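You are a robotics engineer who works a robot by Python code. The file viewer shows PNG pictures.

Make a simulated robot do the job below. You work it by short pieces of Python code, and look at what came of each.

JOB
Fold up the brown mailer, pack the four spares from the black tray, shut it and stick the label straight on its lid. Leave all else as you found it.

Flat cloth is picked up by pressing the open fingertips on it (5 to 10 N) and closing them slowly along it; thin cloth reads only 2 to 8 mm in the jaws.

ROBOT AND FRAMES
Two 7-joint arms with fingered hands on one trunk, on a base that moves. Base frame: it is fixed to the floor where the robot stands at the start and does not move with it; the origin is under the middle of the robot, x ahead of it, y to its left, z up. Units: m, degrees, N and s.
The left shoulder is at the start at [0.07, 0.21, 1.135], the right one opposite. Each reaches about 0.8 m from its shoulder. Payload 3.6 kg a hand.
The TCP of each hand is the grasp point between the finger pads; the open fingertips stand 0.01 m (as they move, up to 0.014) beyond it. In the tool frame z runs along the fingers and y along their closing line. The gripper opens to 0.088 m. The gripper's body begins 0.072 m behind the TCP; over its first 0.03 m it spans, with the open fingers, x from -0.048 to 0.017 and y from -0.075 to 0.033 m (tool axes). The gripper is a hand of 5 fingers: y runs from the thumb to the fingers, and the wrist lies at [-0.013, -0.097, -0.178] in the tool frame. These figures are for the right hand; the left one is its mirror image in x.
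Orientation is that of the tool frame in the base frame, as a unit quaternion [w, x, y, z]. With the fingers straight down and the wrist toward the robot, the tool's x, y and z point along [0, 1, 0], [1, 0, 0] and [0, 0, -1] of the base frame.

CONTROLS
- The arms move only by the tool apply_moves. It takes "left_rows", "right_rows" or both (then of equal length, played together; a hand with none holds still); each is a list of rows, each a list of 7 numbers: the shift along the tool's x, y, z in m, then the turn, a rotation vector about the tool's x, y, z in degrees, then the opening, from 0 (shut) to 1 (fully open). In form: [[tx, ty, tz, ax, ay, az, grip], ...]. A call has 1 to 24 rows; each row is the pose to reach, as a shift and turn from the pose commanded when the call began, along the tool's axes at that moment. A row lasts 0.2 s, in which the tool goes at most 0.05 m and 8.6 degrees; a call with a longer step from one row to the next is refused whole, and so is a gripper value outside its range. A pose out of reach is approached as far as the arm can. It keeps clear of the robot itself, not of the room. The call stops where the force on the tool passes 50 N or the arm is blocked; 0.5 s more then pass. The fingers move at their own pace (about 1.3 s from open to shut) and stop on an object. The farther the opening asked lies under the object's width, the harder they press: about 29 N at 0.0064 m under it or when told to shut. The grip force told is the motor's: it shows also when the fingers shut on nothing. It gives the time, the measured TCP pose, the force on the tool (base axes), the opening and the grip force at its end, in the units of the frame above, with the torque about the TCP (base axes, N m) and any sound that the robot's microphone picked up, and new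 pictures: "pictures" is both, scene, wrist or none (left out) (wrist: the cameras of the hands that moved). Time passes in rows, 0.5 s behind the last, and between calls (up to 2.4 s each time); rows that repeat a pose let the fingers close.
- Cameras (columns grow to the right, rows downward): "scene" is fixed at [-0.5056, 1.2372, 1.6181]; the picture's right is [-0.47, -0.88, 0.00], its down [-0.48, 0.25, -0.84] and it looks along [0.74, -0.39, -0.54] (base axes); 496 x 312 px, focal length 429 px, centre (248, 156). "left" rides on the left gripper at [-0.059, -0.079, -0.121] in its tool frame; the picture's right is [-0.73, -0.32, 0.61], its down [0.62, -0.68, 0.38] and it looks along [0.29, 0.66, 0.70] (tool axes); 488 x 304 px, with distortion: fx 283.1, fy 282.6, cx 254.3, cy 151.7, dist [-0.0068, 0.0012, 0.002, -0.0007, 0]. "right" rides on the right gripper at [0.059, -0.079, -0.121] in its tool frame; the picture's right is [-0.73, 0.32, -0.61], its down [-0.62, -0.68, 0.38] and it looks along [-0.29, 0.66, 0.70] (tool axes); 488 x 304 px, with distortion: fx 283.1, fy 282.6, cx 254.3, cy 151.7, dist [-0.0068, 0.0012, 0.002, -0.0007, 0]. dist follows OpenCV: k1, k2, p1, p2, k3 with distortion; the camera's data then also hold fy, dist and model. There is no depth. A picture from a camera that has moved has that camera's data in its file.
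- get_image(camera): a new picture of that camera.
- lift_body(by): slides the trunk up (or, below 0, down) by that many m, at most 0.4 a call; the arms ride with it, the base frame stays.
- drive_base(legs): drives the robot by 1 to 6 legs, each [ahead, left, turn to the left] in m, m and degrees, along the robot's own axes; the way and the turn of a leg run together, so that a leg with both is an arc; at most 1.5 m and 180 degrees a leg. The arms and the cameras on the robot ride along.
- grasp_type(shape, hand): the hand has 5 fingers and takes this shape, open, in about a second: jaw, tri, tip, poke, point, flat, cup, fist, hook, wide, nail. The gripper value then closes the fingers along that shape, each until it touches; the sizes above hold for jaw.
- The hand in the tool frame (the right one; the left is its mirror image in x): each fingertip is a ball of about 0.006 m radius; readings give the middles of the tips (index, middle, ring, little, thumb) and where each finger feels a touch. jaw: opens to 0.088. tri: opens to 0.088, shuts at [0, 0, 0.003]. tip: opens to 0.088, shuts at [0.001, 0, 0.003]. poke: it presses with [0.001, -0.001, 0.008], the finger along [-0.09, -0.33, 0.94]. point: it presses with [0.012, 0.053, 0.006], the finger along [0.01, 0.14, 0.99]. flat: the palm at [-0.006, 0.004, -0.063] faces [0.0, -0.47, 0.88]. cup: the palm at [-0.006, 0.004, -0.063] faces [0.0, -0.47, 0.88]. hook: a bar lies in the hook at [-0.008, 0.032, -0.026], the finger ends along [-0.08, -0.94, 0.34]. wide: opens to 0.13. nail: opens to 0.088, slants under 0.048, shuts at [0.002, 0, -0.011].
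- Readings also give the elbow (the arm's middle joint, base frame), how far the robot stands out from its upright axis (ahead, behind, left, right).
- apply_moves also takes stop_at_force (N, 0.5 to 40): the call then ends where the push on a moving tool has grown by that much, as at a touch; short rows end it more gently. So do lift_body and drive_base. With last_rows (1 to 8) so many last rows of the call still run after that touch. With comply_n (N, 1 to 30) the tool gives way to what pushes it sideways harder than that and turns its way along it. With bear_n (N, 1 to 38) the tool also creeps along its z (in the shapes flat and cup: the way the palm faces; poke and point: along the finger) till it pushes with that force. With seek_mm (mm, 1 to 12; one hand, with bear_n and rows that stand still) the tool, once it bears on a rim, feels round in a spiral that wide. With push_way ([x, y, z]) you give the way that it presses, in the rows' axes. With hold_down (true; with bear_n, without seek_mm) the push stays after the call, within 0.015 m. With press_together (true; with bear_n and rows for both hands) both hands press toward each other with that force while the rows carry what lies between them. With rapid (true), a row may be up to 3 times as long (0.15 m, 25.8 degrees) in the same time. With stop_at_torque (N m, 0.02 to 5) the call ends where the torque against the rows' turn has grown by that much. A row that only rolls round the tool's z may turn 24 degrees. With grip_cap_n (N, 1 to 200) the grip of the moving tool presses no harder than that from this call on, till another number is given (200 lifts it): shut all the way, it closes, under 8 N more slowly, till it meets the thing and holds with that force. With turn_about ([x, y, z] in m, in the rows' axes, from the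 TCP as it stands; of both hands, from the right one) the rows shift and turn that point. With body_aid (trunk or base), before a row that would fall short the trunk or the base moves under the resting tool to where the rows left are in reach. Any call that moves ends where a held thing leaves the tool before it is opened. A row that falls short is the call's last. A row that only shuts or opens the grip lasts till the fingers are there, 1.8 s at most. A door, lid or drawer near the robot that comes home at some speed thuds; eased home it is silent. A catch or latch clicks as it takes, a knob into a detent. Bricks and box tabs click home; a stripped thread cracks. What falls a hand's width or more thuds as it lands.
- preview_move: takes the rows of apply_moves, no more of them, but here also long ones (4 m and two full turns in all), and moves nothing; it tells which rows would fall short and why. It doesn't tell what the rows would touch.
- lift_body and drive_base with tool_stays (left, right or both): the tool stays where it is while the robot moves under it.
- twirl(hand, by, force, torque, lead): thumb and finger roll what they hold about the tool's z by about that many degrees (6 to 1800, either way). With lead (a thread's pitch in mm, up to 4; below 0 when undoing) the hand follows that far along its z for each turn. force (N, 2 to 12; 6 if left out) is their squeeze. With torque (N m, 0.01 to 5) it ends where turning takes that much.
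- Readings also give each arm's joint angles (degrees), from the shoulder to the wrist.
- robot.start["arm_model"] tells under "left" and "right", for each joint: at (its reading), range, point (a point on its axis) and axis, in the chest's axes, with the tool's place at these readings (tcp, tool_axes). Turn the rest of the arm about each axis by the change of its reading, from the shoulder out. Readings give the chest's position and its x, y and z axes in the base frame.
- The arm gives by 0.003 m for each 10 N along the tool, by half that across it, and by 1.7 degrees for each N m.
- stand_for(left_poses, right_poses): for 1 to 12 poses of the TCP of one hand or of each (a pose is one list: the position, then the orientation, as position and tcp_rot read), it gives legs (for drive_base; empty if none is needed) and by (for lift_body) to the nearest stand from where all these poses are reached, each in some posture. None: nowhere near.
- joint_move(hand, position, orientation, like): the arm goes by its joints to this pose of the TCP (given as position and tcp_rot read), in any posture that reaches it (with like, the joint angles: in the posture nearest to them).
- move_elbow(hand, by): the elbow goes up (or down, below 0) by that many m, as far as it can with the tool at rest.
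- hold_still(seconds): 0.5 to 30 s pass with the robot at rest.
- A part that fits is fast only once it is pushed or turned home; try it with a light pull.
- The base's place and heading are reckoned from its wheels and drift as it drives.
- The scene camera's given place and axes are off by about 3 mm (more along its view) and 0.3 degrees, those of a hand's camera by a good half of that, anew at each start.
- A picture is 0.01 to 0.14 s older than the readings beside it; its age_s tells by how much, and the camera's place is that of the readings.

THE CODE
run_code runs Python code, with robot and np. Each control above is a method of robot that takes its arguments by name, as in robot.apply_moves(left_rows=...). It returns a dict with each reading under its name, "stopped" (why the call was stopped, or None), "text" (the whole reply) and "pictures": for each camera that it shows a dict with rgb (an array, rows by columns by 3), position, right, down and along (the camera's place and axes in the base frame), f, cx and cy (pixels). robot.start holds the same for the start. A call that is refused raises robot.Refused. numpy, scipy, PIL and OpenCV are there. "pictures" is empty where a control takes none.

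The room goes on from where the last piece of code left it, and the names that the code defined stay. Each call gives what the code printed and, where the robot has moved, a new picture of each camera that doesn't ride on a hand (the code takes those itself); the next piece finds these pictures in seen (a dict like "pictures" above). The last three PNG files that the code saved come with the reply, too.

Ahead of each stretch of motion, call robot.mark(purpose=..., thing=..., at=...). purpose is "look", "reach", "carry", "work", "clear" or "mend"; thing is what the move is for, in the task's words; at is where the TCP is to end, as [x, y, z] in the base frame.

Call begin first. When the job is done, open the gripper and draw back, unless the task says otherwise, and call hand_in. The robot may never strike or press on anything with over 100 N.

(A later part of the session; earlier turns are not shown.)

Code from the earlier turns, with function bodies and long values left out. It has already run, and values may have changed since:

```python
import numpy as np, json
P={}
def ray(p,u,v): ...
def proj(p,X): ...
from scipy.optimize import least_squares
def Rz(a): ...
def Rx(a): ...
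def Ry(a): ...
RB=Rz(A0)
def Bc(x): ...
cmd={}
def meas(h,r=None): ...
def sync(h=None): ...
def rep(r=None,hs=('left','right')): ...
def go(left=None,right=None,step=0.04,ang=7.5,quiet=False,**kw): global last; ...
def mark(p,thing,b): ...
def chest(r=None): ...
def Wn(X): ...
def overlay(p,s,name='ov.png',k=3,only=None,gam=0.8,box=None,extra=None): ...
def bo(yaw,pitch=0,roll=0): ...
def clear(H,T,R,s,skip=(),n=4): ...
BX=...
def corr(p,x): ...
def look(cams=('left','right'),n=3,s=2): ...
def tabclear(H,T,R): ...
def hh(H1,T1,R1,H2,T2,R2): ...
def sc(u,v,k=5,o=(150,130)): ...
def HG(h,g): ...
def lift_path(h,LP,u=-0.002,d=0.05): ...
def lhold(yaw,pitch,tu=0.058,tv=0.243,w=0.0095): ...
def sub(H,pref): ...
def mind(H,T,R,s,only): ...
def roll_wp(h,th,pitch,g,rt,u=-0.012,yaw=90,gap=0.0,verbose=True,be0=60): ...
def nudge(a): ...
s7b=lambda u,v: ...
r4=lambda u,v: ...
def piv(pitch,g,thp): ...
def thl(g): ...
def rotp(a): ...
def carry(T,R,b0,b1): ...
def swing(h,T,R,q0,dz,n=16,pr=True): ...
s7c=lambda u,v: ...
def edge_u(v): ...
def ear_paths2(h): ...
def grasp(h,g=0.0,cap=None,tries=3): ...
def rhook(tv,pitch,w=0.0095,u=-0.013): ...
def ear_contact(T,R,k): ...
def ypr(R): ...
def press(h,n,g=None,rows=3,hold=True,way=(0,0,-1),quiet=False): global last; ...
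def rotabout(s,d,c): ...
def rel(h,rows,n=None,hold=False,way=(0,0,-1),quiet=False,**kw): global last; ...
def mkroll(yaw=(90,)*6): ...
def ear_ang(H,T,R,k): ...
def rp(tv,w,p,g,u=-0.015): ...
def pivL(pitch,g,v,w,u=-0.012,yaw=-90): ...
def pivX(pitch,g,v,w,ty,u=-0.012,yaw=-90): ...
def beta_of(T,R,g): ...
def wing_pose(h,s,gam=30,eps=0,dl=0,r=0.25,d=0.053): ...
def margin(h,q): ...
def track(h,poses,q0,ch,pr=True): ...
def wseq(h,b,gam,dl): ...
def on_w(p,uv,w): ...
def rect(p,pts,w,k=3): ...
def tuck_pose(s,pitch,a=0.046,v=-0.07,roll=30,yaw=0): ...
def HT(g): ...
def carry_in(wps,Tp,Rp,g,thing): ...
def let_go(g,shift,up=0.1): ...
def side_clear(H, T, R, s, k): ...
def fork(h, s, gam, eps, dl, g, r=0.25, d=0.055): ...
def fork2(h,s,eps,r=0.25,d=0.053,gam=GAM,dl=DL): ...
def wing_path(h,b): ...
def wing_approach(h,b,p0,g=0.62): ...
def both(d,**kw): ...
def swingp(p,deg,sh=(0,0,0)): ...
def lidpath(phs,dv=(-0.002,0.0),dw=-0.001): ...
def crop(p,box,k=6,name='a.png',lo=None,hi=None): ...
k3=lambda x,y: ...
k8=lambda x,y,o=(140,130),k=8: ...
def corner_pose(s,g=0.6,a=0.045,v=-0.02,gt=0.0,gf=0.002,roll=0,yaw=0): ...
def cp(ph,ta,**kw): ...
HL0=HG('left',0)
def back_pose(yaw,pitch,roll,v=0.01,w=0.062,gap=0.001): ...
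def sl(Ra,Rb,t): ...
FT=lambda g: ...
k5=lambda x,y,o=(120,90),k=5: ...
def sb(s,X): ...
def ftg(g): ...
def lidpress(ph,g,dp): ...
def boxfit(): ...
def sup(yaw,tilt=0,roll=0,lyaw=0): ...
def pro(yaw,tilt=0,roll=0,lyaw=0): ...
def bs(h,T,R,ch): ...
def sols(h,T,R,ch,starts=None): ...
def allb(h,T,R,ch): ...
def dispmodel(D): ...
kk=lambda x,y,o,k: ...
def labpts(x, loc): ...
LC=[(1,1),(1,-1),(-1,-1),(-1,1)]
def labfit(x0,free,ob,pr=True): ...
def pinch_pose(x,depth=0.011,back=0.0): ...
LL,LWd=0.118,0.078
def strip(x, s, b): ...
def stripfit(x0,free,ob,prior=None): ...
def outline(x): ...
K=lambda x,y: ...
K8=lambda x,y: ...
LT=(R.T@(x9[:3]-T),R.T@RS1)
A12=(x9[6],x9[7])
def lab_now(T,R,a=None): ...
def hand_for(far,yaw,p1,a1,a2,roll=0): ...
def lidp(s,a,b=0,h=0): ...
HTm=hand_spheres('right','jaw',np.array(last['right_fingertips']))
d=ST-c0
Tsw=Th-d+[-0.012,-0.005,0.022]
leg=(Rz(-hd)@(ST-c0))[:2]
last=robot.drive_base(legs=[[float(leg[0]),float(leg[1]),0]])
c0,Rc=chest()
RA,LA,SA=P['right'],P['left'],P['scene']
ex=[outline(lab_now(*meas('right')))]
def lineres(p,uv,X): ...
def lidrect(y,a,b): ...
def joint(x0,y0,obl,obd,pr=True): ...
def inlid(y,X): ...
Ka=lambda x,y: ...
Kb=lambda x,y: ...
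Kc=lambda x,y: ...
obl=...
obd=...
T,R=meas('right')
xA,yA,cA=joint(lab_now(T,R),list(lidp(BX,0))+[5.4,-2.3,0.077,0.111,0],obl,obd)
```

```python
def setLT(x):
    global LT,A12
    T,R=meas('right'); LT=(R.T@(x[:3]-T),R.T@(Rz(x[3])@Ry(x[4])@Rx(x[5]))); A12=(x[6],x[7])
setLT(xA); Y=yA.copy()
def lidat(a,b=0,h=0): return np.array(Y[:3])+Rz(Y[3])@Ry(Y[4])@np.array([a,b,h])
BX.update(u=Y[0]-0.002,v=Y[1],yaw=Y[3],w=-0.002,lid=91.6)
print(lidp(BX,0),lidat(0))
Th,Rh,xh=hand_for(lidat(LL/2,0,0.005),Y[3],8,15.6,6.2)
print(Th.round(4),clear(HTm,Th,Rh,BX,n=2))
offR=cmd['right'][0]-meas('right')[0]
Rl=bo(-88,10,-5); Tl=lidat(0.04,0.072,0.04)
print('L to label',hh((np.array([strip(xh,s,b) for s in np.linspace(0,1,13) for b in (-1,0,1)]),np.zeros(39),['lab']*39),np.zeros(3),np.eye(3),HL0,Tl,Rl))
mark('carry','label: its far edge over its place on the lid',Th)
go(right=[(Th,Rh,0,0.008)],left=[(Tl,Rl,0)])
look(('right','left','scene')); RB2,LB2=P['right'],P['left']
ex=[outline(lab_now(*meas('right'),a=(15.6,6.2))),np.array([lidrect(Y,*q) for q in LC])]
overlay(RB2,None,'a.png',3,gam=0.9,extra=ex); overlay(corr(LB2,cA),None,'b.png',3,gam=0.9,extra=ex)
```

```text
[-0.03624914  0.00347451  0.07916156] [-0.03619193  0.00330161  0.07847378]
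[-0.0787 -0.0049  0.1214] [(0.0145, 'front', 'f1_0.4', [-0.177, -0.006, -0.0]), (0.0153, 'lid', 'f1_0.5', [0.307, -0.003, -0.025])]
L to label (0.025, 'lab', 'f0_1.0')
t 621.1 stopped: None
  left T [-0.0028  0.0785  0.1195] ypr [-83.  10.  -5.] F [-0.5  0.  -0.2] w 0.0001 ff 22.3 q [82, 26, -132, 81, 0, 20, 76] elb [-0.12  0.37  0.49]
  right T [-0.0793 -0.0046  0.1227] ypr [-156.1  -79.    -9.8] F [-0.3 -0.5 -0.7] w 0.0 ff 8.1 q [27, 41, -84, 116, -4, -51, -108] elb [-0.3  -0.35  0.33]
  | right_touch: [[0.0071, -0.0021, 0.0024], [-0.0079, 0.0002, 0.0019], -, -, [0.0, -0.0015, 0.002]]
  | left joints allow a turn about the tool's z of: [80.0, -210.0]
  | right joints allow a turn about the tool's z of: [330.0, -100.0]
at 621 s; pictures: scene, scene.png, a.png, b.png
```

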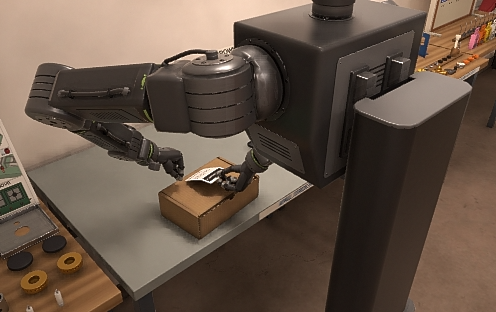

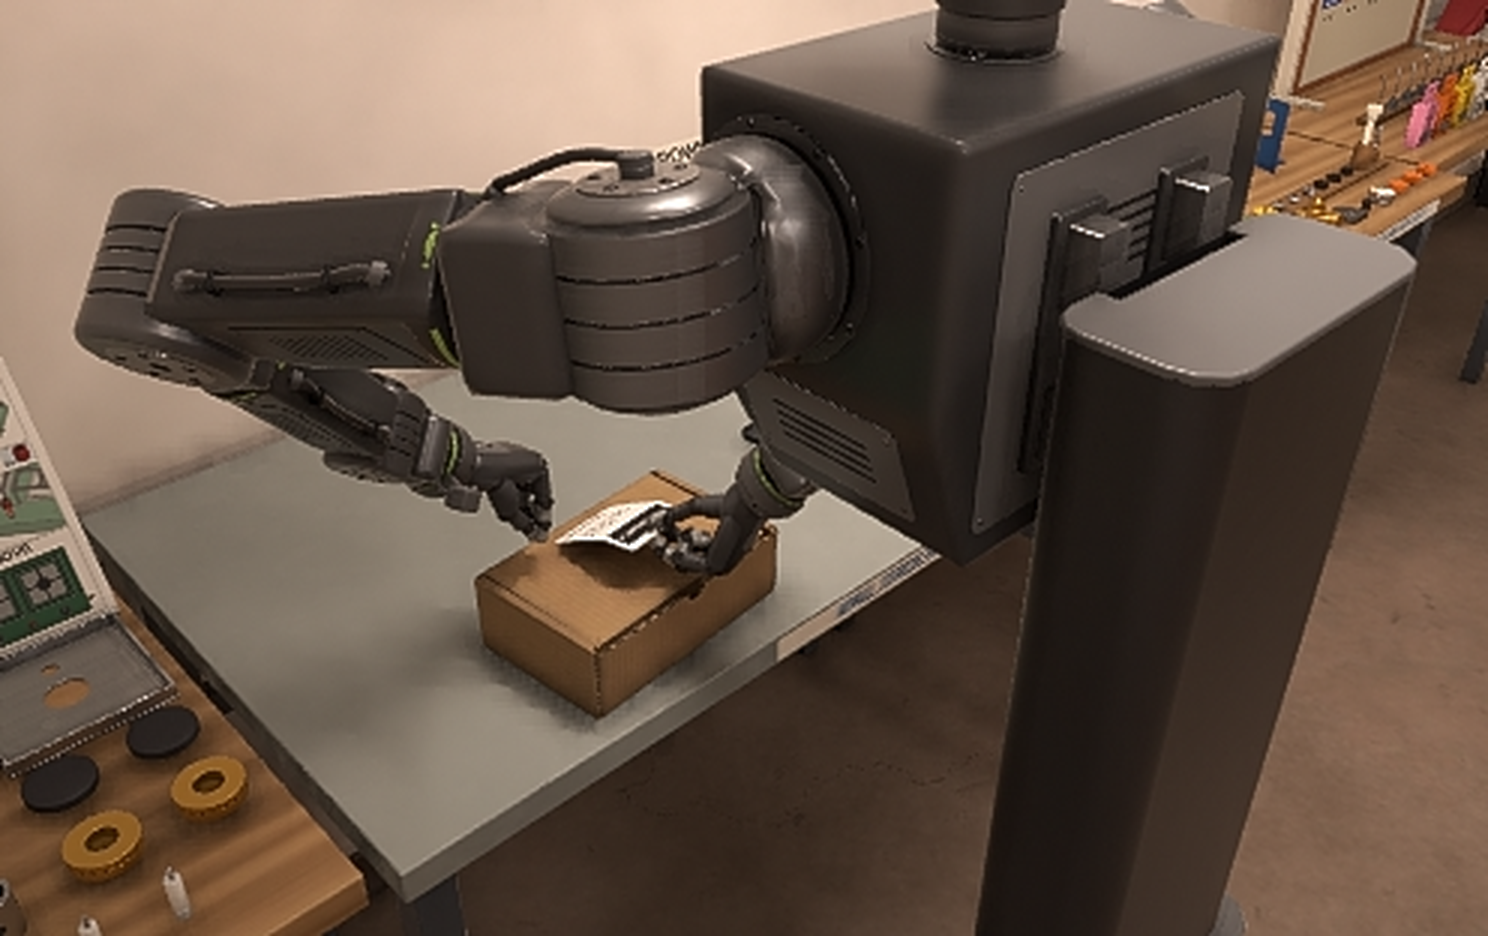

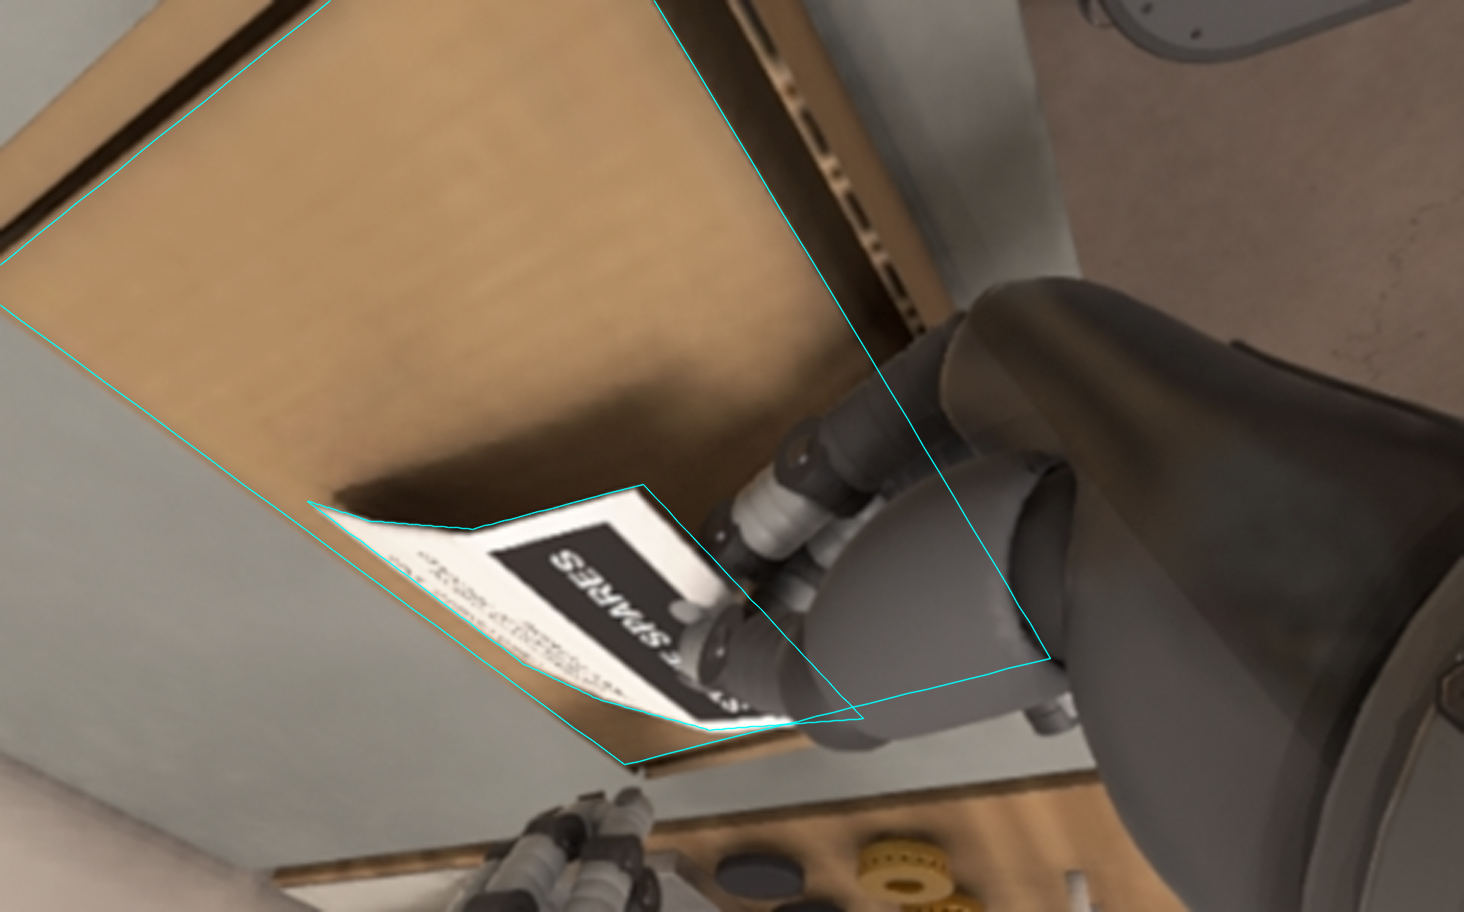

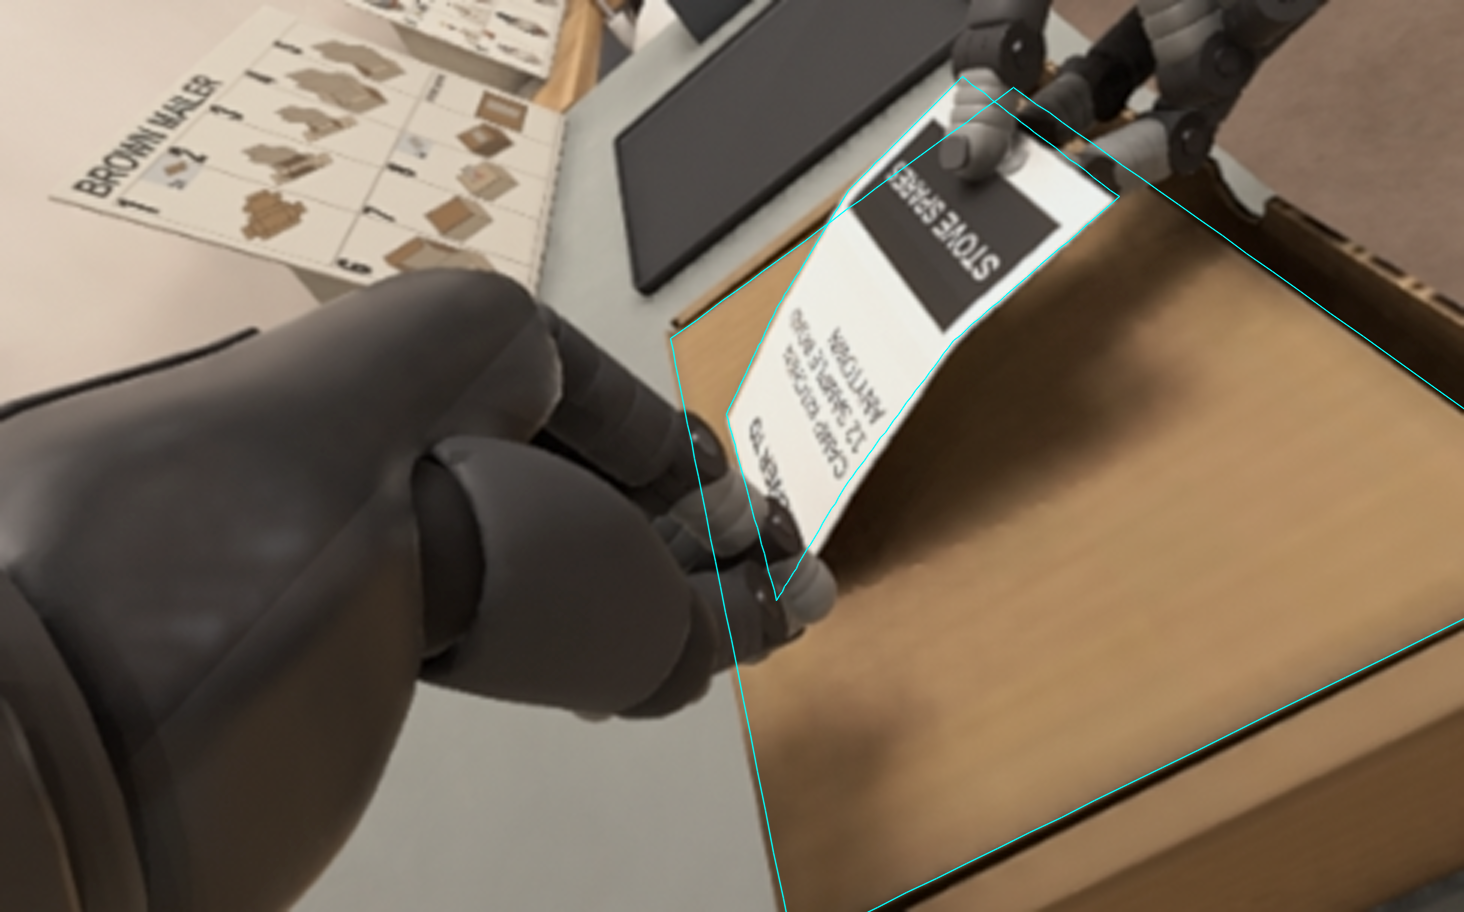

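```python
crop(LB2,(220,20,390,200),6,'a.png',0,255); crop(RB2,(90,145,280,270),7,'b.png',0,255)
def edge_pts(p,A,B,ts,half=4,sign=0):
    # refine an edge across the projected 3D segment A-B: strongest brightness step
    from scipy.ndimage import map_coordinates,gaussian_filter
    g=gaussian_filter(p['rgb'].astype(float),(0.6,0.6,0)); out=[]
    for t in ts:
        X=np.array([A+(B-A)*t,A+(B-A)*(t+0.01)]); uv=proj(p,Wn(X)); d=uv[1]-uv[0]; d/=np.linalg.norm(d); n=np.array([-d[1],d[0]])
        s=np.arange(-half,half+0.01,0.1); q=uv[0]+s[:,None]*n
        if q.min()<1 or q[:,0].max()>486 or q[:,1].max()>302: continue
        v=np.stack([map_coordinates(g[:,:,c],[q[:,1],q[:,0]],order=3) for c in range(3)],1); gr=np.linalg.norm(np.gradient(v,axis=0),axis=1); i=gr.argmax(); out.append((tuple(q[i]),s[i],gr[i]*10))
    return out
xB0=lab_now(*meas('right'),a=(15.6,6.2)); LBc=corr(LB2,cA)
def gather(specs,fn,half=4):
    ob=[]
    for p,pc,a,b,ts in specs:
        e=edge_pts(pc,fn(*a),fn(*b),ts,half); print(p['cam'],a,b,[(round(x[1],1),round(x[2])) for x in e]); ob+=[(p,x[0],a,b) for x in e]
    return ob
t3=[0.15,0.5,0.85]
obl2=gather([(RB2,RB2,(0,-1),(1/3,-1),t3),(RB2,RB2,(1/3,-1),(2/3,-1),t3),(RB2,RB2,(2/3,-1),(1,-1),[0.3,0.6]),(RB2,RB2,(1,-1),(1,1),[0.15,0.4,0.65,0.9]),(RB2,RB2,(0,-1),(0,1),[0.05,0.15,0.25]),(RB2,RB2,(1/3,1),(2/3,1),[0.5,0.8]),(RB2,RB2,(2/3,1),(1,1),[0.3,0.7]),
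 (LB2,LBc,(0,1),(1/3,1),t3),(LB2,LBc,(1/3,1),(2/3,1),t3),(LB2,LBc,(2/3,1),(1,1),[0.15,0.4]),(LB2,LBc,(0,-1),(0,1),[0.7,0.9]),(LB2,LBc,(1/3,-1),(2/3,-1),t3),(LB2,LBc,(2/3,-1),(1,-1),t3),(LB2,LBc,(1,-1),(1,1),[0.1,0.25])],lambda s,b:strip(xB0,s,b),3)
obd2=gather([(RB2,RB2,(1,-1),(1,1),[0.05,0.15,0.25,0.7,0.9]),(RB2,RB2,(1,-1),(-1,-1),[0.15,0.3,0.45]),(RB2,RB2,(-1,-1),(-1,1),[0.15,0.25,0.35]),
 (LB2,LBc,(1,-1),(1,1),[0.05,0.15,0.25,0.85,0.9,0.95]),(LB2,LBc,(1,1),(-1,1),[0.15,0.4,0.65]),(LB2,LBc,(-1,-1),(-1,1),[0.55,0.65,0.75]),(LB2,LBc,(1,-1),(-1,-1),[0.1,0.25])],lambda a,b:lidrect(Y,a,b),4)
```

```text
right (0, -1) (0.3333333333333333, -1) [(np.float64(-0.8), 139), (np.float64(-1.1), 153), (np.float64(-1.6), 155)]
right (0.3333333333333333, -1) (0.6666666666666666, -1) [(np.float64(-1.9), 150), (np.float64(-0.9), 124), (np.float64(-0.6), 130)]
right (0.6666666666666666, -1) (1, -1) [(np.float64(-0.3), 124), (np.float64(-0.6), 78)]
right (1, -1) (1, 1) [(np.float64(0.3), 83), (np.float64(0.7), 69), (np.float64(0.2), 66), (np.float64(-0.6), 69)]
right (0, -1) (0, 1) [(np.float64(3.0), 122), (np.float64(3.0), 127), (np.float64(3.0), 132)]
right (0.3333333333333333, 1) (0.6666666666666666, 1) [(np.float64(0.1), 133), (np.float64(0.4), 126)]
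right (0.6666666666666666, 1) (1, 1) [(np.float64(0.8), 97), (np.float64(0.8), 87)]
left (0, 1) (0.3333333333333333, 1) [(np.float64(-0.2), 107), (np.float64(-0.5), 130), (np.float64(-0.7), 147)]
left (0.3333333333333333, 1) (0.6666666666666666, 1) [(np.float64(-1.2), 142), (np.float64(-2.3), 154), (np.float64(-3.0), 155)]
left (0.6666666666666666, 1) (1, 1) [(np.float64(-3.0), 132), (np.float64(-3.0), 125)]
left (0, -1) (0, 1) [(np.float64(2.2), 94), (np.float64(1.7), 156)]
left (0.3333333333333333, -1) (0.6666666666666666, -1) [(np.float64(0.2), 132), (np.float64(-0.4), 77), (np.float64(-1.0), 81)]
left (0.6666666666666666, -1) (1, -1) [(np.float64(-1.1), 83), (np.float64(-1.1), 85), (np.float64(-1.0), 87)]
left (1, -1) (1, 1) [(np.float64(0.3), 79), (np.float64(0.3), 89)]
right (1, -1) (1, 1) [(np.float64(2.2), 16), (np.float64(2.1), 17), (np.float64(2.0), 17), (np.float64(1.5), 13), (np.float64(1.1), 48)]
right (1, -1) (-1, -1) [(np.float64(-2.3), 60), (np.float64(-2.5), 65), (np.float64(-2.8), 57)]
right (-1, -1) (-1, 1) [(np.float64(0.3), 53), (np.float64(0.2), 56), (np.float64(0.3), 41)]
left (1, -1) (1, 1) [(np.float64(1.7), 34), (np.float64(1.7), 26), (np.float64(-4.0), 22), (np.float64(2.4), 71), (np.float64(2.7), 69), (np.float64(2.5), 63)]
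left (1, 1) (-1, 1) [(np.float64(0.6), 66), (np.float64(4.0), 82)]
left (-1, -1) (-1, 1) [(np.float64(1.5), 28), (np.float64(1.4), 74), (np.float64(1.5), 87)]
left (1, -1) (-1, -1) [(np.float64(0.0), 85), (np.float64(-2.4), 88)]
at 621 s; pictures: a.png, b.png
```

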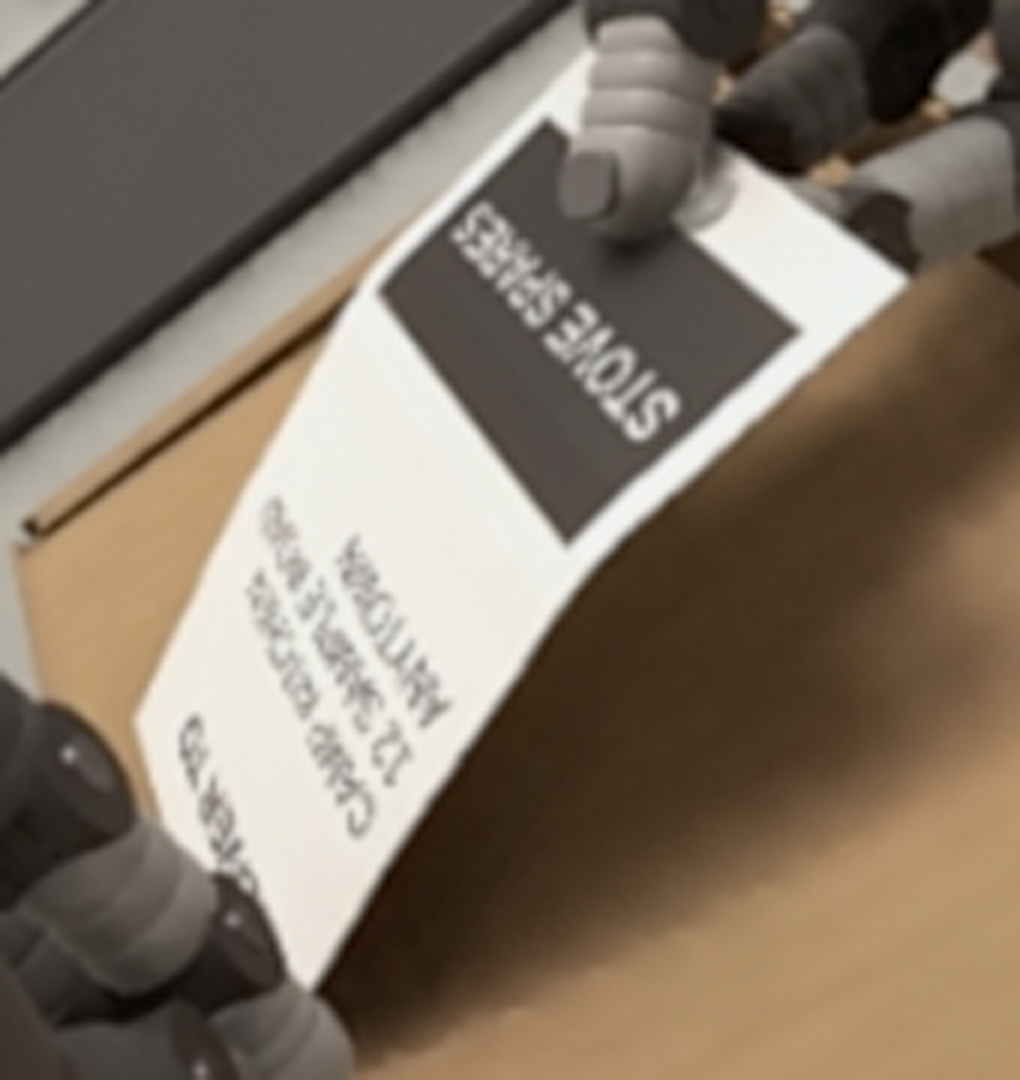

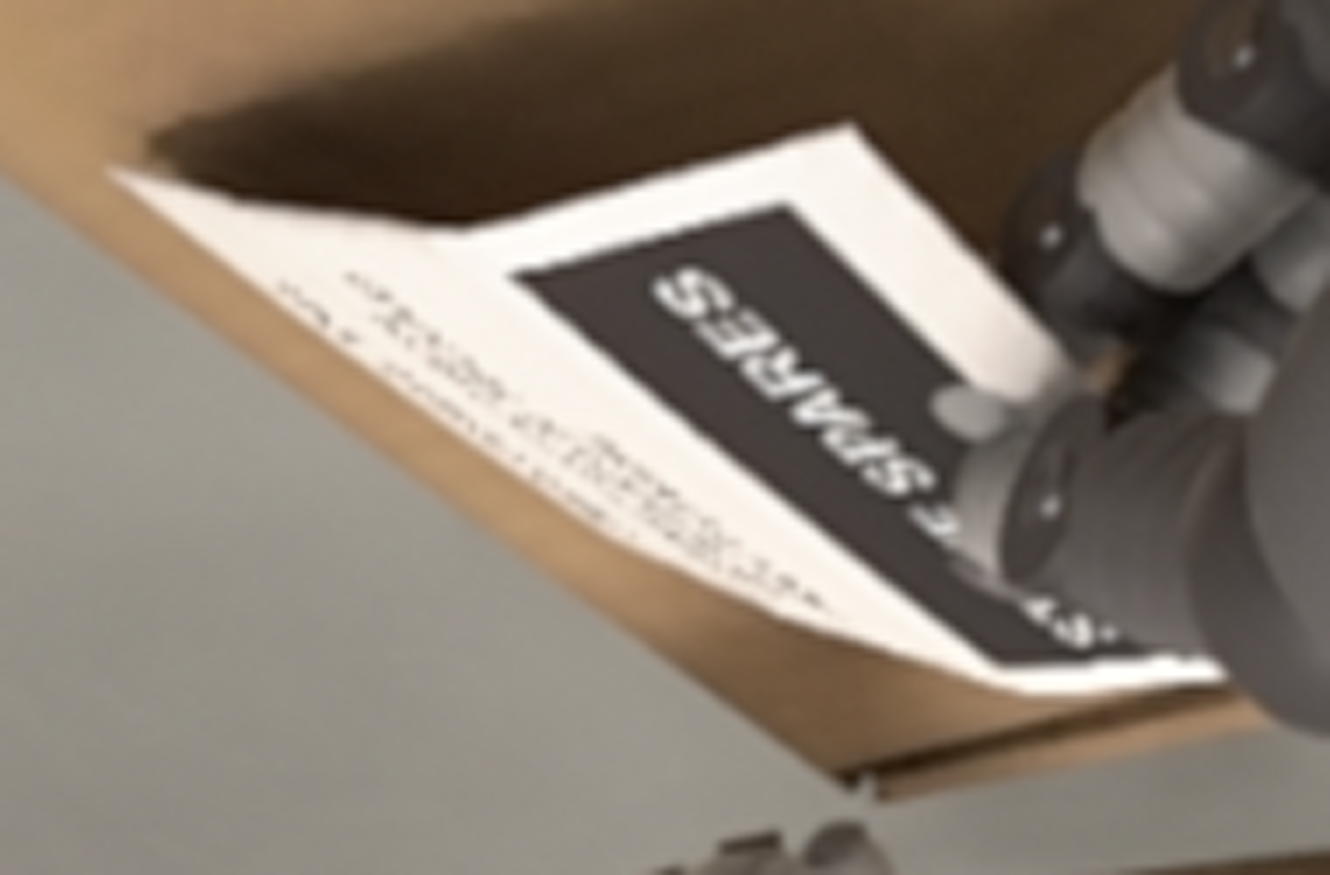

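```python
Ka=lambda x,y:kk(x,y,(220,20),6); Kb=lambda x,y:kk(x,y,(90,145),7)
bad=lambda o:(o[0] is RB2 and o[2:]==((0,-1),(0,1))) or (o[0] is LB2 and o[2:]==((2/3,1),(1,1)))
ol=[o for o in obl2 if not bad(o)]+[(RB2,Kb(852,123),(0,-1)),(RB2,Kb(1035,312),(0,-1),(0,1)),(RB2,Kb(102,165),(1,-1)),(RB2,Kb(788,203),(0.081,-0.85)),(RB2,Kb(505,273),(0.345,-0.85)),(RB2,Kb(1000,665),(0.345,0.86)),
 (LB2,Ka(910,277),(0,1)),(LB2,Ka(133,718),(1,-1)),(LB2,Ka(320,985),(2/3,1),(1,1)),(LB2,Ka(385,880),(2/3,1),(1,1)),(LB2,Ka(803,330),(0.081,0.86)),(LB2,Ka(549,117),(0.081,-0.85)),(LB2,Ka(377,293),(0.345,-0.85)),(LB2,Ka(568,550),(0.345,0.86))]
od=[o for i,o in enumerate(obd2) if i not in (13,18,22,23)]+[(RB2,Kb(838,776),(1,1)),(LB2,Ka(15,553),(1,-1)),(LB2,k3(1170,763),(1,1),(-1,1)),(LB2,k3(1460,619),(1,1),(-1,1))]
xB,yB,cB=joint(xB0,Y,ol,od)
print('plan',xB0.round(4).tolist()); print(inlid(yB,outline(xB)).round(4))
```

```text
label [-0.0874, -0.0024, 0.129, 6.7521, 8.4598, -0.1828, 17.5916, 2.9229] 
lid [-0.037, 0.0021, 0.0807, 5.3629, -1.7879, 0.0764, 0.1119, 0.0978] 
cam [-1.03 -1.54 -6.57 -0.43  0.12 -0.27] 
res [-0.2 -0.1 -0.3  0.   0.3 -0.1  0.2  0.2  0.1  0.8  0.8  0.4 -0.4 -0.6
 -0.5 -0.1 -0.1  0.1  0.3  0.2  0.   0.2  0.7  0.7 -0.   0.1  0.3  0.3
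  0.1  0.1 -0.7 -0.5 -0.5  0.2  0.2 -0.7  0.1  1.3  0.2 -0.1  0.4 -0.7
  0.3  0.8 -0.2 -0.4  1.3 -1.  -1.1 -0.  -0.4  0.2 -0.5 -0.4  0.8 -1.3
  0.4 -0.6 -0.4 -0.3  0.1 -0.  -0.2 -0.1 -0.1 -0.1 -0.   0.3  0.5  0.5
  0.4  0.5  0.3  0.5  0.1 -0.1 -0.1 -1.4  0.4 -0.1  0.8  0.  -0.4 -0.3
 -0.4 -1.6 -1.1  0.3 -0.7  1.2 -0.4  0.2  0.5]
plan [-0.0869, -0.0009, 0.1272, 5.2415, 7.9882, -0.0217, 15.6, 6.2]
[[-0.0482 -0.0386  0.0501]
 [-0.0095 -0.0377  0.0431]
 [ 0.0253 -0.0369  0.0247]
 [ 0.0591 -0.0362  0.0046]
 [ 0.0571  0.0418  0.0043]
 [ 0.0234  0.041   0.0244]
 [-0.0114  0.0403  0.0428]
 [-0.0501  0.0393  0.0498]]
at 621 s; pictures: none, as the robot has not moved
```

```python
from scipy.optimize import minimize
xU=xB.copy(); xU[3]-=0.35; xU[1]-=0.0003; setLT(xU); Y=yB.copy(); BX.update(u=Y[0]-0.002,v=Y[1],yaw=Y[3],w=-0.0005)
def shape_eq(p1,H):
    p=np.radians(p1); L=LL/3
    E=lambda a:3.0*(a[0]**2+a[1]**2)-1.5*np.sin(p+a[0])-0.5*np.sin(p+a[0]+a[1])
    r=minimize(E,[0.1,0],constraints=[dict(type='eq',fun=lambda a:np.sin(p)+np.sin(p+a[0])+np.sin(p+a[0]+a[1])-H/L)]); return np.degrees(r.x)
offR=cmd['right'][0]-meas('right')[0]; print(offR)
ps=[]
T_,R_,x_=hand_for(lidat(LL/2,0,0.002),Y[3],8.5,17.5,3); ps.append((T_+offR,R_,0))
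for p1,H in ((10,0.0405),(15,0.038),(21,0.0355),(28,0.0332)):
    a=shape_eq(p1,H); T_,R_,x_=hand_for(lidat(LL/2+(0.0006 if p1==28 else 0),0,0.0003),Y[3],p1,*a); ps.append((T_+offR,R_,0)); print(p1,a.round(1),T_.round(4),clear(HTm,T_,R_,BX,n=1))
xF=x_
print(cmd['right'][0].round(4))
mark('carry','label: lay its far end on the lid',ps[-1][0])
go(right=ps,step=0.004,ang=3.5,stop_at_force=5)
look(('right','left','scene')); RC,LC_=P['right'],P['left']
ex=[outline(lab_now(*meas('right'),a=tuple(a))),np.array([lidrect(Y,*q) for q in LC])]
overlay(RC,None,'a.png',3,gam=0.9,extra=ex); overlay(corr(LC_,cB),None,'b.png',3,gam=0.9,extra=ex); overlay(P['scene'],None,'c.png',8,box=(140,130,290,250))
```

```text
[ 0.00058164 -0.00024794 -0.00125536]
10 [14.   2.6] [-0.0797 -0.0047  0.1168] [(0.0101, 'lid', 'f1_0.5', [0.307, -0.001, -0.02])]
15 [ 6.4 -1.3] [-0.082  -0.005   0.1136] [(0.0111, 'lid', 'f1_0.5', [0.311, -0.001, -0.02])]
21 [-2.3 -5.8] [-0.0835 -0.0051  0.1104] [(0.0116, 'front', 'f1_0.5', [-0.171, -0.001, 0.0])]
28 [-11.8 -10.7] [-0.0833 -0.0051  0.1074] [(0.0126, 'lid', 'f1_0.6', [0.307, 0.001, -0.022])]
[-0.0787 -0.0049  0.1214]
t 623.5 stopped: None
  left T [-0.0028  0.0784  0.1195] ypr [-83.  10.  -5.] F [-0.2 -0.3  0.7] w 0.0001 ff 21.8 q [82, 26, -132, 81, 0, 19, 76] elb [-0.12  0.37  0.49]
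  right T [-0.0823 -0.0063  0.1064] ypr [-161.4  -59.8  -15.2] F [ 0.3 -0.4  0.9] w 0.0 ff 8.0 q [37, 40, -86, 114, 27, -56, -115] elb [-0.26 -0.34  0.35]
  | right_touch: [[0.007, -0.0012, 0.0019], [-0.0081, -0.0003, 0.0022], -, -, [-0.0006, -0.0018, 0.0016]]
  | right joints allow a turn about the tool's z of: [60.0, -40.0]
at 623 s; pictures: scene, a.png, b.png, c.png
```

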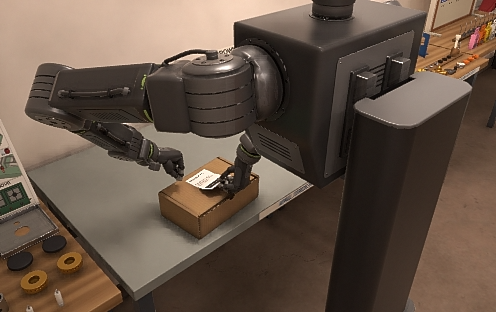

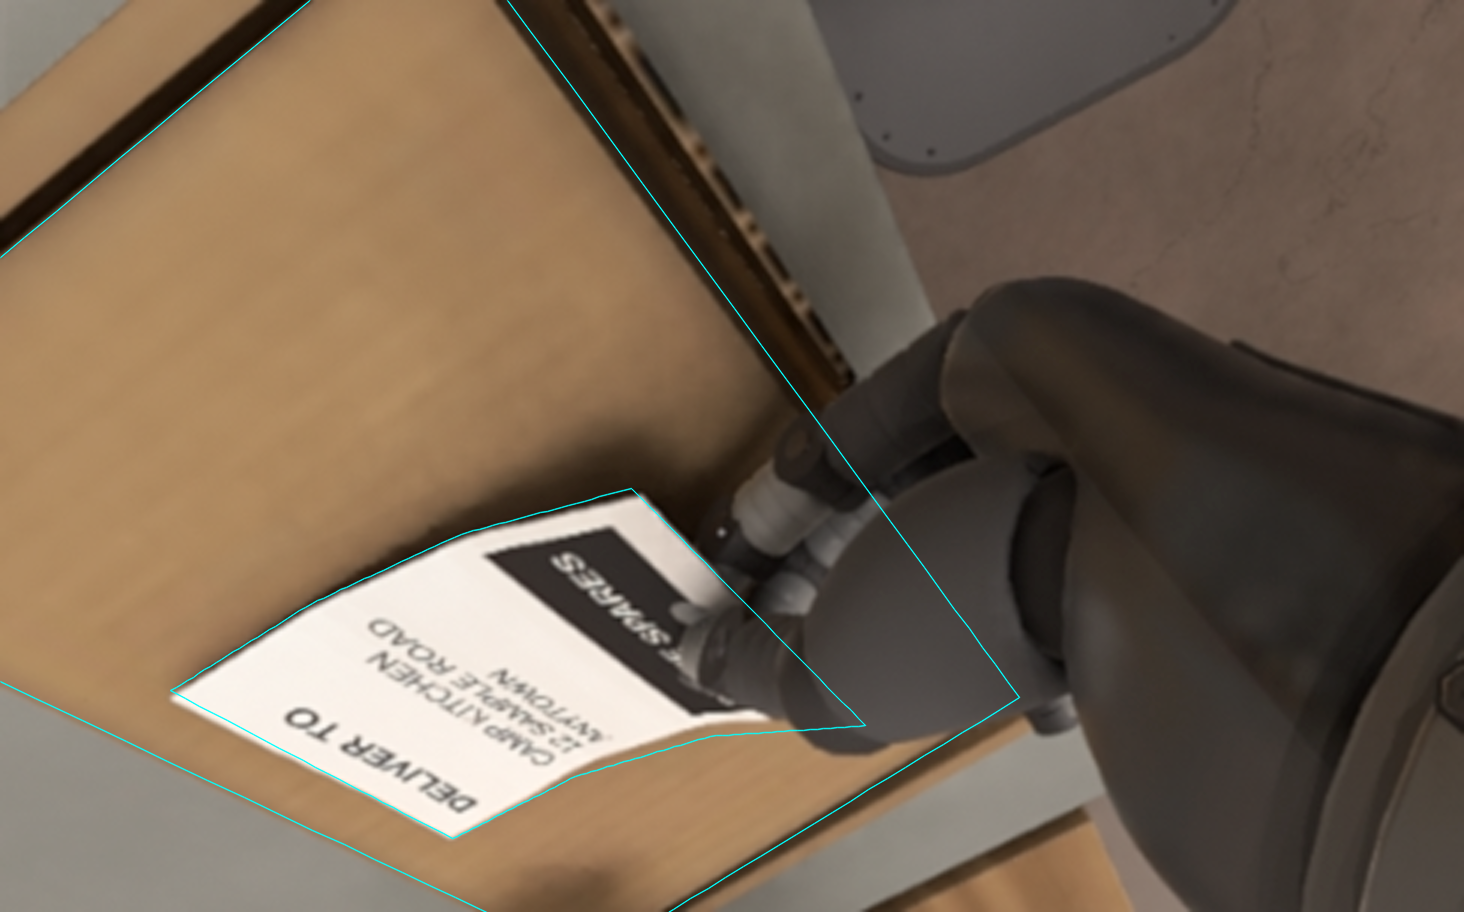

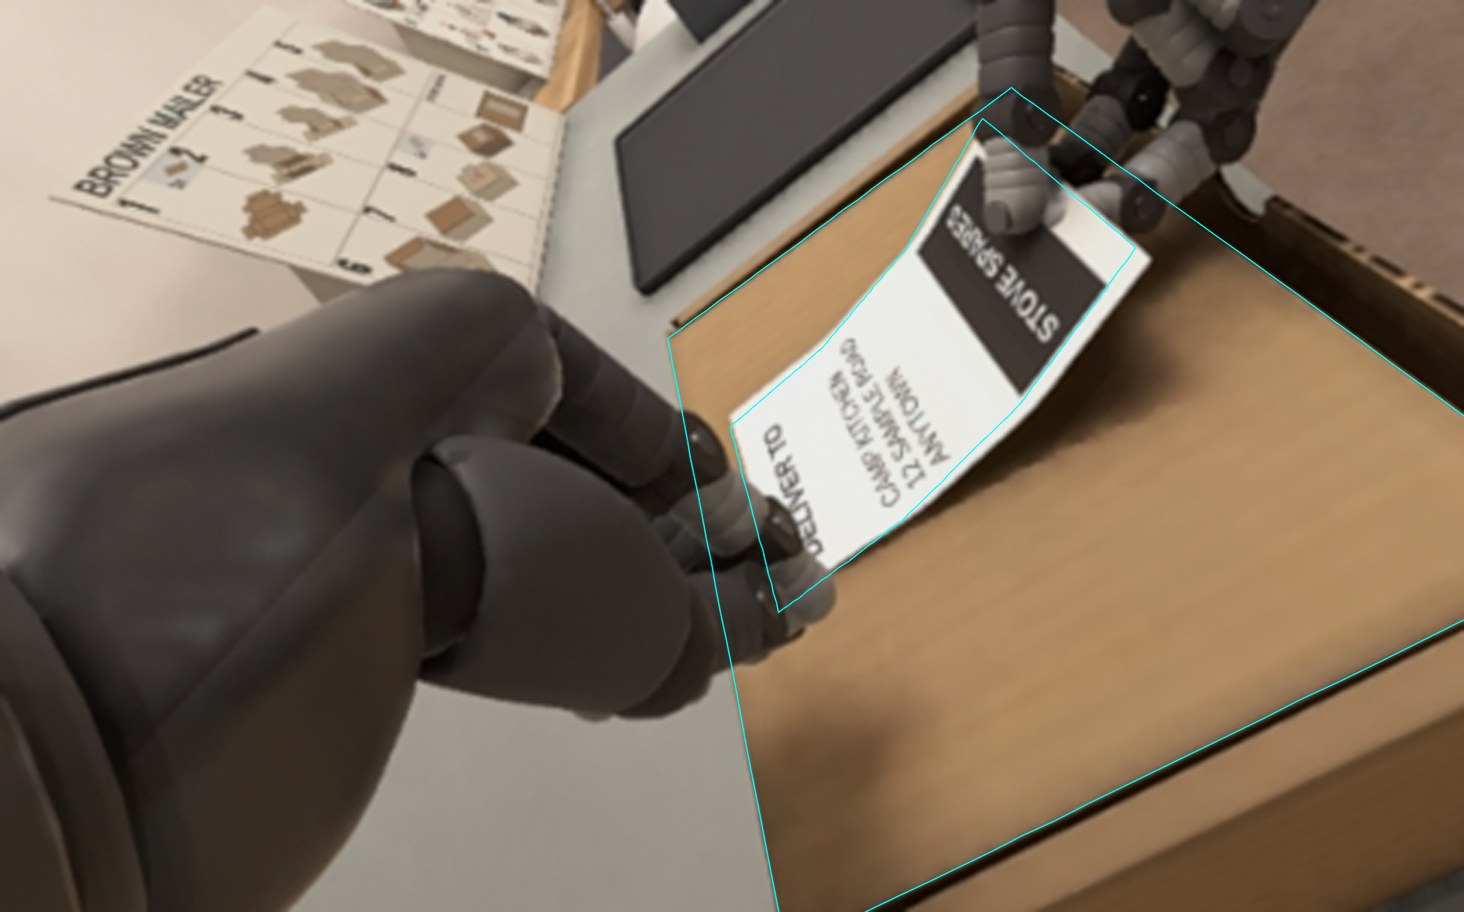

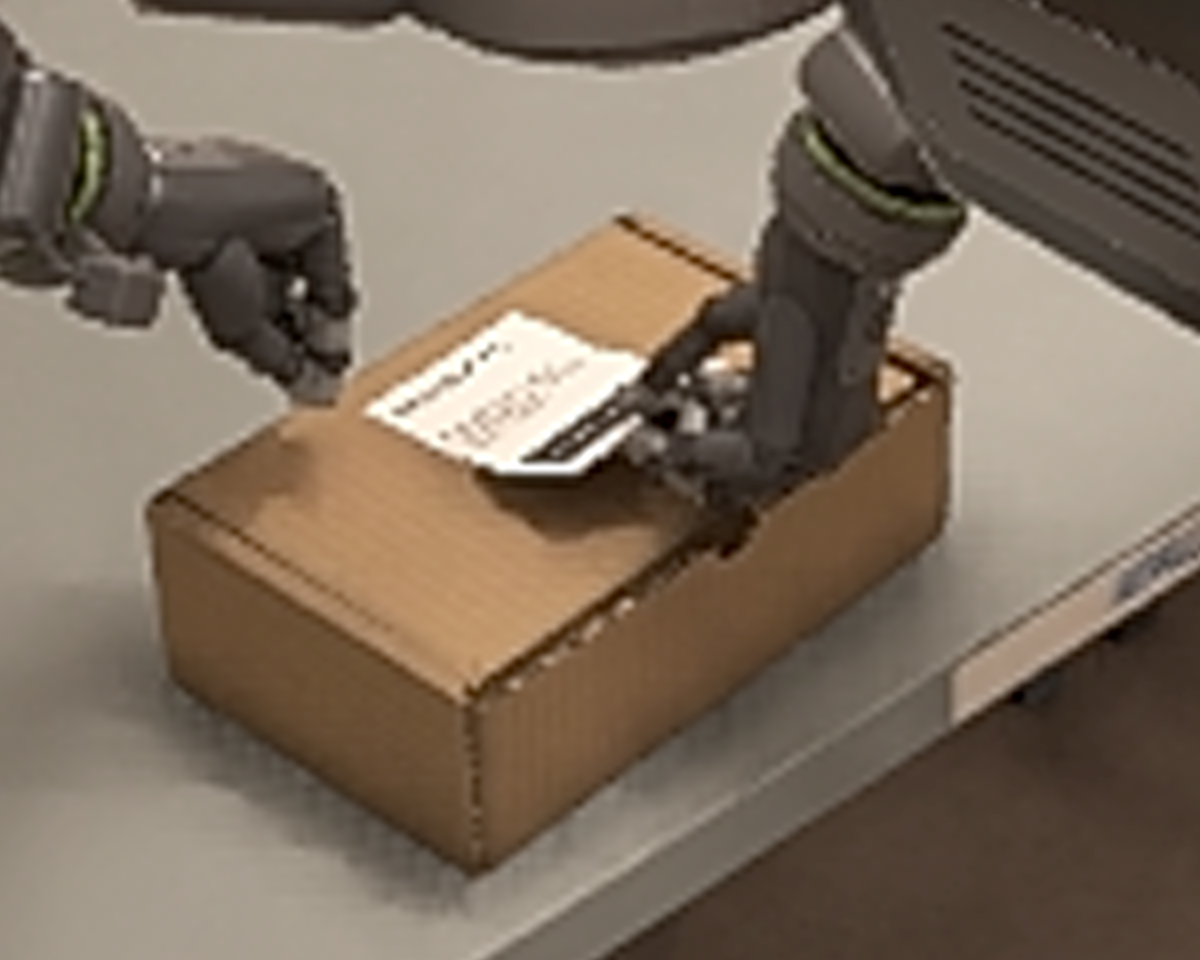

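```python
xC0=lab_now(*meas('right'),a=(-9,-19)); xC0[2]+=0.000; LCc=corr(LC_,cB)
fn=lambda s,b:lidat(LL*(s-0.5),b*LWd/2,0.0005)
ol=gather([(RC,RC,(1,-1),(1,1),[0.08,0.25,0.42,0.58,0.75,0.92]),(RC,RC,(2/3,-1),(1,-1),[0.2,0.5,0.85]),(RC,RC,(2/3,1),(1,1),[0.2,0.5,0.85]),
 (LC_,LCc,(2/3,1),(1,1),[0.1,0.3,0.45]),(LC_,LCc,(2/3,-1),(1,-1),[0.2,0.5,0.85]),(LC_,LCc,(1,-1),(1,1),[0.1,0.25])],fn,4)
od=gather([(RC,RC,(1,-1),(1,1),[0.25,0.35,0.45,0.55,0.65,0.75]),(RC,RC,(1,-1),(-1,-1),[0.35,0.5,0.65]),(RC,RC,(-1,-1),(-1,1),[0.15,0.25,0.35]),
 (LC_,LCc,(1,-1),(1,1),[0.05,0.15,0.85,0.9,0.95]),(LC_,LCc,(-1,-1),(-1,1),[0.65,0.75])],lambda a,b:lidrect(Y,a,b),4)
def onlid(p,uv,h=0.0):
    o,d=ray(p,*uv); o=Bc(o); d=RB.T@d; Rl_=Rz(Y[3])@Ry(Y[4]); ol_=(o-Y[:3])@Rl_; dl=d@Rl_; return (ol_+dl*(h-ol_[2])/dl[2])[:2]
def report(obs,h):
    g={}
    for o in obs: g.setdefault((o[0]['cam'],o[2],o[3]),[]).append(onlid(corr(o[0],cB) if o[0]['cam']=='left' else o[0],o[1],h))
    for k,v in g.items():
        v=np.array(v); m=v.mean(0); d=np.linalg.svd(v-m)[2][0]; an=(np.degrees(np.arctan2(d[1],d[0]))+45)%90-45
        print(k[0],np.round(k[1],2),np.round(k[2],2),'mid',m.round(4),'angle',an.round(2),'span',np.linalg.norm(v[0]-v[-1]).round(3))
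print('label'); report(ol,0.0005); print('lid'); report(od,0)
```

```text
right (1, -1) (1, 1) [(np.float64(2.6), 96), (np.float64(2.1), 100), (np.float64(1.4), 90), (np.float64(0.3), 88), (np.float64(0.4), 93), (np.float64(0.6), 89)]
right (0.6666666666666666, -1) (1, -1) [(np.float64(-1.6), 155), (np.float64(-0.7), 142), (np.float64(0.6), 127)]
right (0.6666666666666666, 1) (1, 1) [(np.float64(-0.1), 100), (np.float64(0.5), 93), (np.float64(2.0), 97)]
left (0.6666666666666666, 1) (1, 1) [(np.float64(4.0), 127), (np.float64(4.0), 139), (np.float64(4.0), 138)]
left (0.6666666666666666, -1) (1, -1) [(np.float64(4.0), 20), (np.float64(4.0), 69), (np.float64(3.5), 86)]
left (1, -1) (1, 1) [(np.float64(-0.3), 91), (np.float64(-0.5), 87)]
right (1, -1) (1, 1) [(np.float64(1.6), 17), (np.float64(1.4), 18), (np.float64(1.4), 19), (np.float64(1.5), 17), (np.float64(1.3), 14)]
right (1, -1) (-1, -1) [(np.float64(-0.3), 60), (np.float64(-0.2), 52)]
right (-1, -1) (-1, 1) [(np.float64(3.6), 44), (np.float64(3.4), 43), (np.float64(3.4), 35)]
left (1, -1) (1, 1) [(np.float64(0.6), 36), (np.float64(0.5), 28), (np.float64(0.5), 75), (np.float64(0.7), 67), (np.float64(0.5), 62)]
left (-1, -1) (-1, 1) [(np.float64(0.0), 69), (np.float64(-0.2), 85)]
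label
right [ 1 -1] [1 1] mid [0.06   0.0004] angle 1.52 span 0.065
right [ 0.67 -1.  ] [ 1 -1] mid [ 0.0401 -0.0386] angle -3.27 span 0.025
right [0.67 1.  ] [1 1] mid [0.0396 0.0381] angle -5.18 span 0.025
left [0.67 1.  ] [1 1] mid [0.0313 0.0351] angle -0.26 span 0.014
left [ 0.67 -1.  ] [ 1 -1] mid [ 0.041  -0.0453] angle 1.58 span 0.026
left [ 1 -1] [1 1] mid [ 0.0586 -0.0251] angle 0.91 span 0.012
lid
right [ 1 -1] [1 1] mid [ 0.0776 -0.0106] angle -0.22 span 0.09
right [ 1 -1] [-1 -1] mid [-0.0116 -0.1119] angle -0.09 span 0.023
right [-1 -1] [-1  1] mid [-0.0747 -0.056 ] angle -0.27 span 0.045
left [ 1 -1] [1 1] mid [0.077  0.0177] angle 0.04 span 0.201
left [-1 -1] [-1  1] mid [-0.0765  0.0447] angle 0.34 span 0.022
at 623 s; pictures: none, as the robot has not moved
```

```python
xC=lab_now(*meas('right'),a=tuple(a)); yC=Y.copy(); cC=cB.copy()
import io,contextlib
for it,hf in enumerate((6,3,2)):
    Lc=corr(LC_,cC)
    with contextlib.redirect_stdout(io.StringIO()) as f_:
        ol=gather([(RC,RC,(1,-1),(1,1),[0.08,0.25,0.42,0.58,0.75,0.92]),(RC,RC,(2/3,-1),(1,-1),[0.25,0.5,0.85]),(RC,RC,(2/3,1),(1,1),[0.25,0.5,0.85]),(RC,RC,(1/3,-1),(2/3,-1),[0.25,0.5,0.75]),(RC,RC,(1/3,1),(2/3,1),[0.25,0.5,0.75]),(RC,RC,(0,-1),(1/3,-1),[0.15,0.45,0.75]),(RC,RC,(0,-1),(0,1),[0.05,0.12,0.2]),
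          (LC_,Lc,(2/3,1),(1,1),[0.2,0.35,0.48]),(LC_,Lc,(2/3,-1),(1,-1),[0.25,0.5,0.85]),(LC_,Lc,(1,-1),(1,1),[0.08,0.16,0.25]),(LC_,Lc,(1/3,-1),(2/3,-1),[0.25,0.5,0.75]),(LC_,Lc,(1/3,1),(2/3,1),[0.25,0.5,0.75]),(LC_,Lc,(0,1),(1/3,1),[0.15,0.45,0.75]),(LC_,Lc,(0,-1),(0,1),[0.72,0.92])],lambda s,b:strip(xC,s,b),hf)
    odd=od+[(LC_,k3(1170,763),(1,1),(-1,1)),(LC_,k3(1460,619),(1,1),(-1,1)),(LC_,Ka(15,553),(1,-1))]
    xC,yC,cC=joint(xC,yC,ol,odd,pr=it==2)
O=inlid(yC,outline(xC)); print(O.round(4)); print('far edge angle',np.degrees(np.arctan2(-(O[4]-O[3])[0],(O[4]-O[3])[1])).round(2))
overlay(RC,None,'a.png',3,gam=0.9,extra=[outline(xC),np.array([lidrect(yC,*q) for q in LC])])
```

```text
label [-0.0874, -0.0008, 0.1124, 2.9182, 29.673, -2.8323, -17.4853, -8.4587] 
lid [-0.0344, 0.0022, 0.0782, 5.2791, -2.487, 0.0769, 0.1118, -0.1663] 
cam [-0.98  1.79 -5.29 -0.31 -0.11 -0.12] 
res [-0.2 -0.1 -0.2 -0.4 -0.3  0.1  0.2 -0.1 -0.3 -0.5 -0.8 -1.  -0.5 -0.1
  0.3  0.3  0.6  1.   0.6 -0.2 -0.6 -0.2  0.2  0.3  0.5  0.8  0.9 -0.4
 -0.3 -0.3 -0.2 -0.4 -0.5  0.8  0.5  0.   0.1 -0.2 -0.6 -0.6 -0.1  0.2
  0.8  0.4 -0.1 -0.1  0.   0.2  0.2 -0.2 -0.2 -0.1 -0.   0.2  0.3  0.2
 -0.1  0.1 -0.1  0.  -0.1  0.7 -0.1 -0.4  0.3 -0.2  0.4 -1.3 -0.8 -0.3
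 -0.3  1.2 -0.1 -0.3 -0.2]
[[-0.0522 -0.0372  0.0381]
 [-0.0189 -0.0386  0.0172]
 [ 0.0191 -0.0396  0.0072]
 [ 0.0582 -0.0403  0.0029]
 [ 0.0594  0.0376 -0.0003]
 [ 0.0203  0.0384  0.004 ]
 [-0.0177  0.0393  0.014 ]
 [-0.051   0.0407  0.0349]]
far edge angle -0.85
at 623 s; pictures: a.png
```

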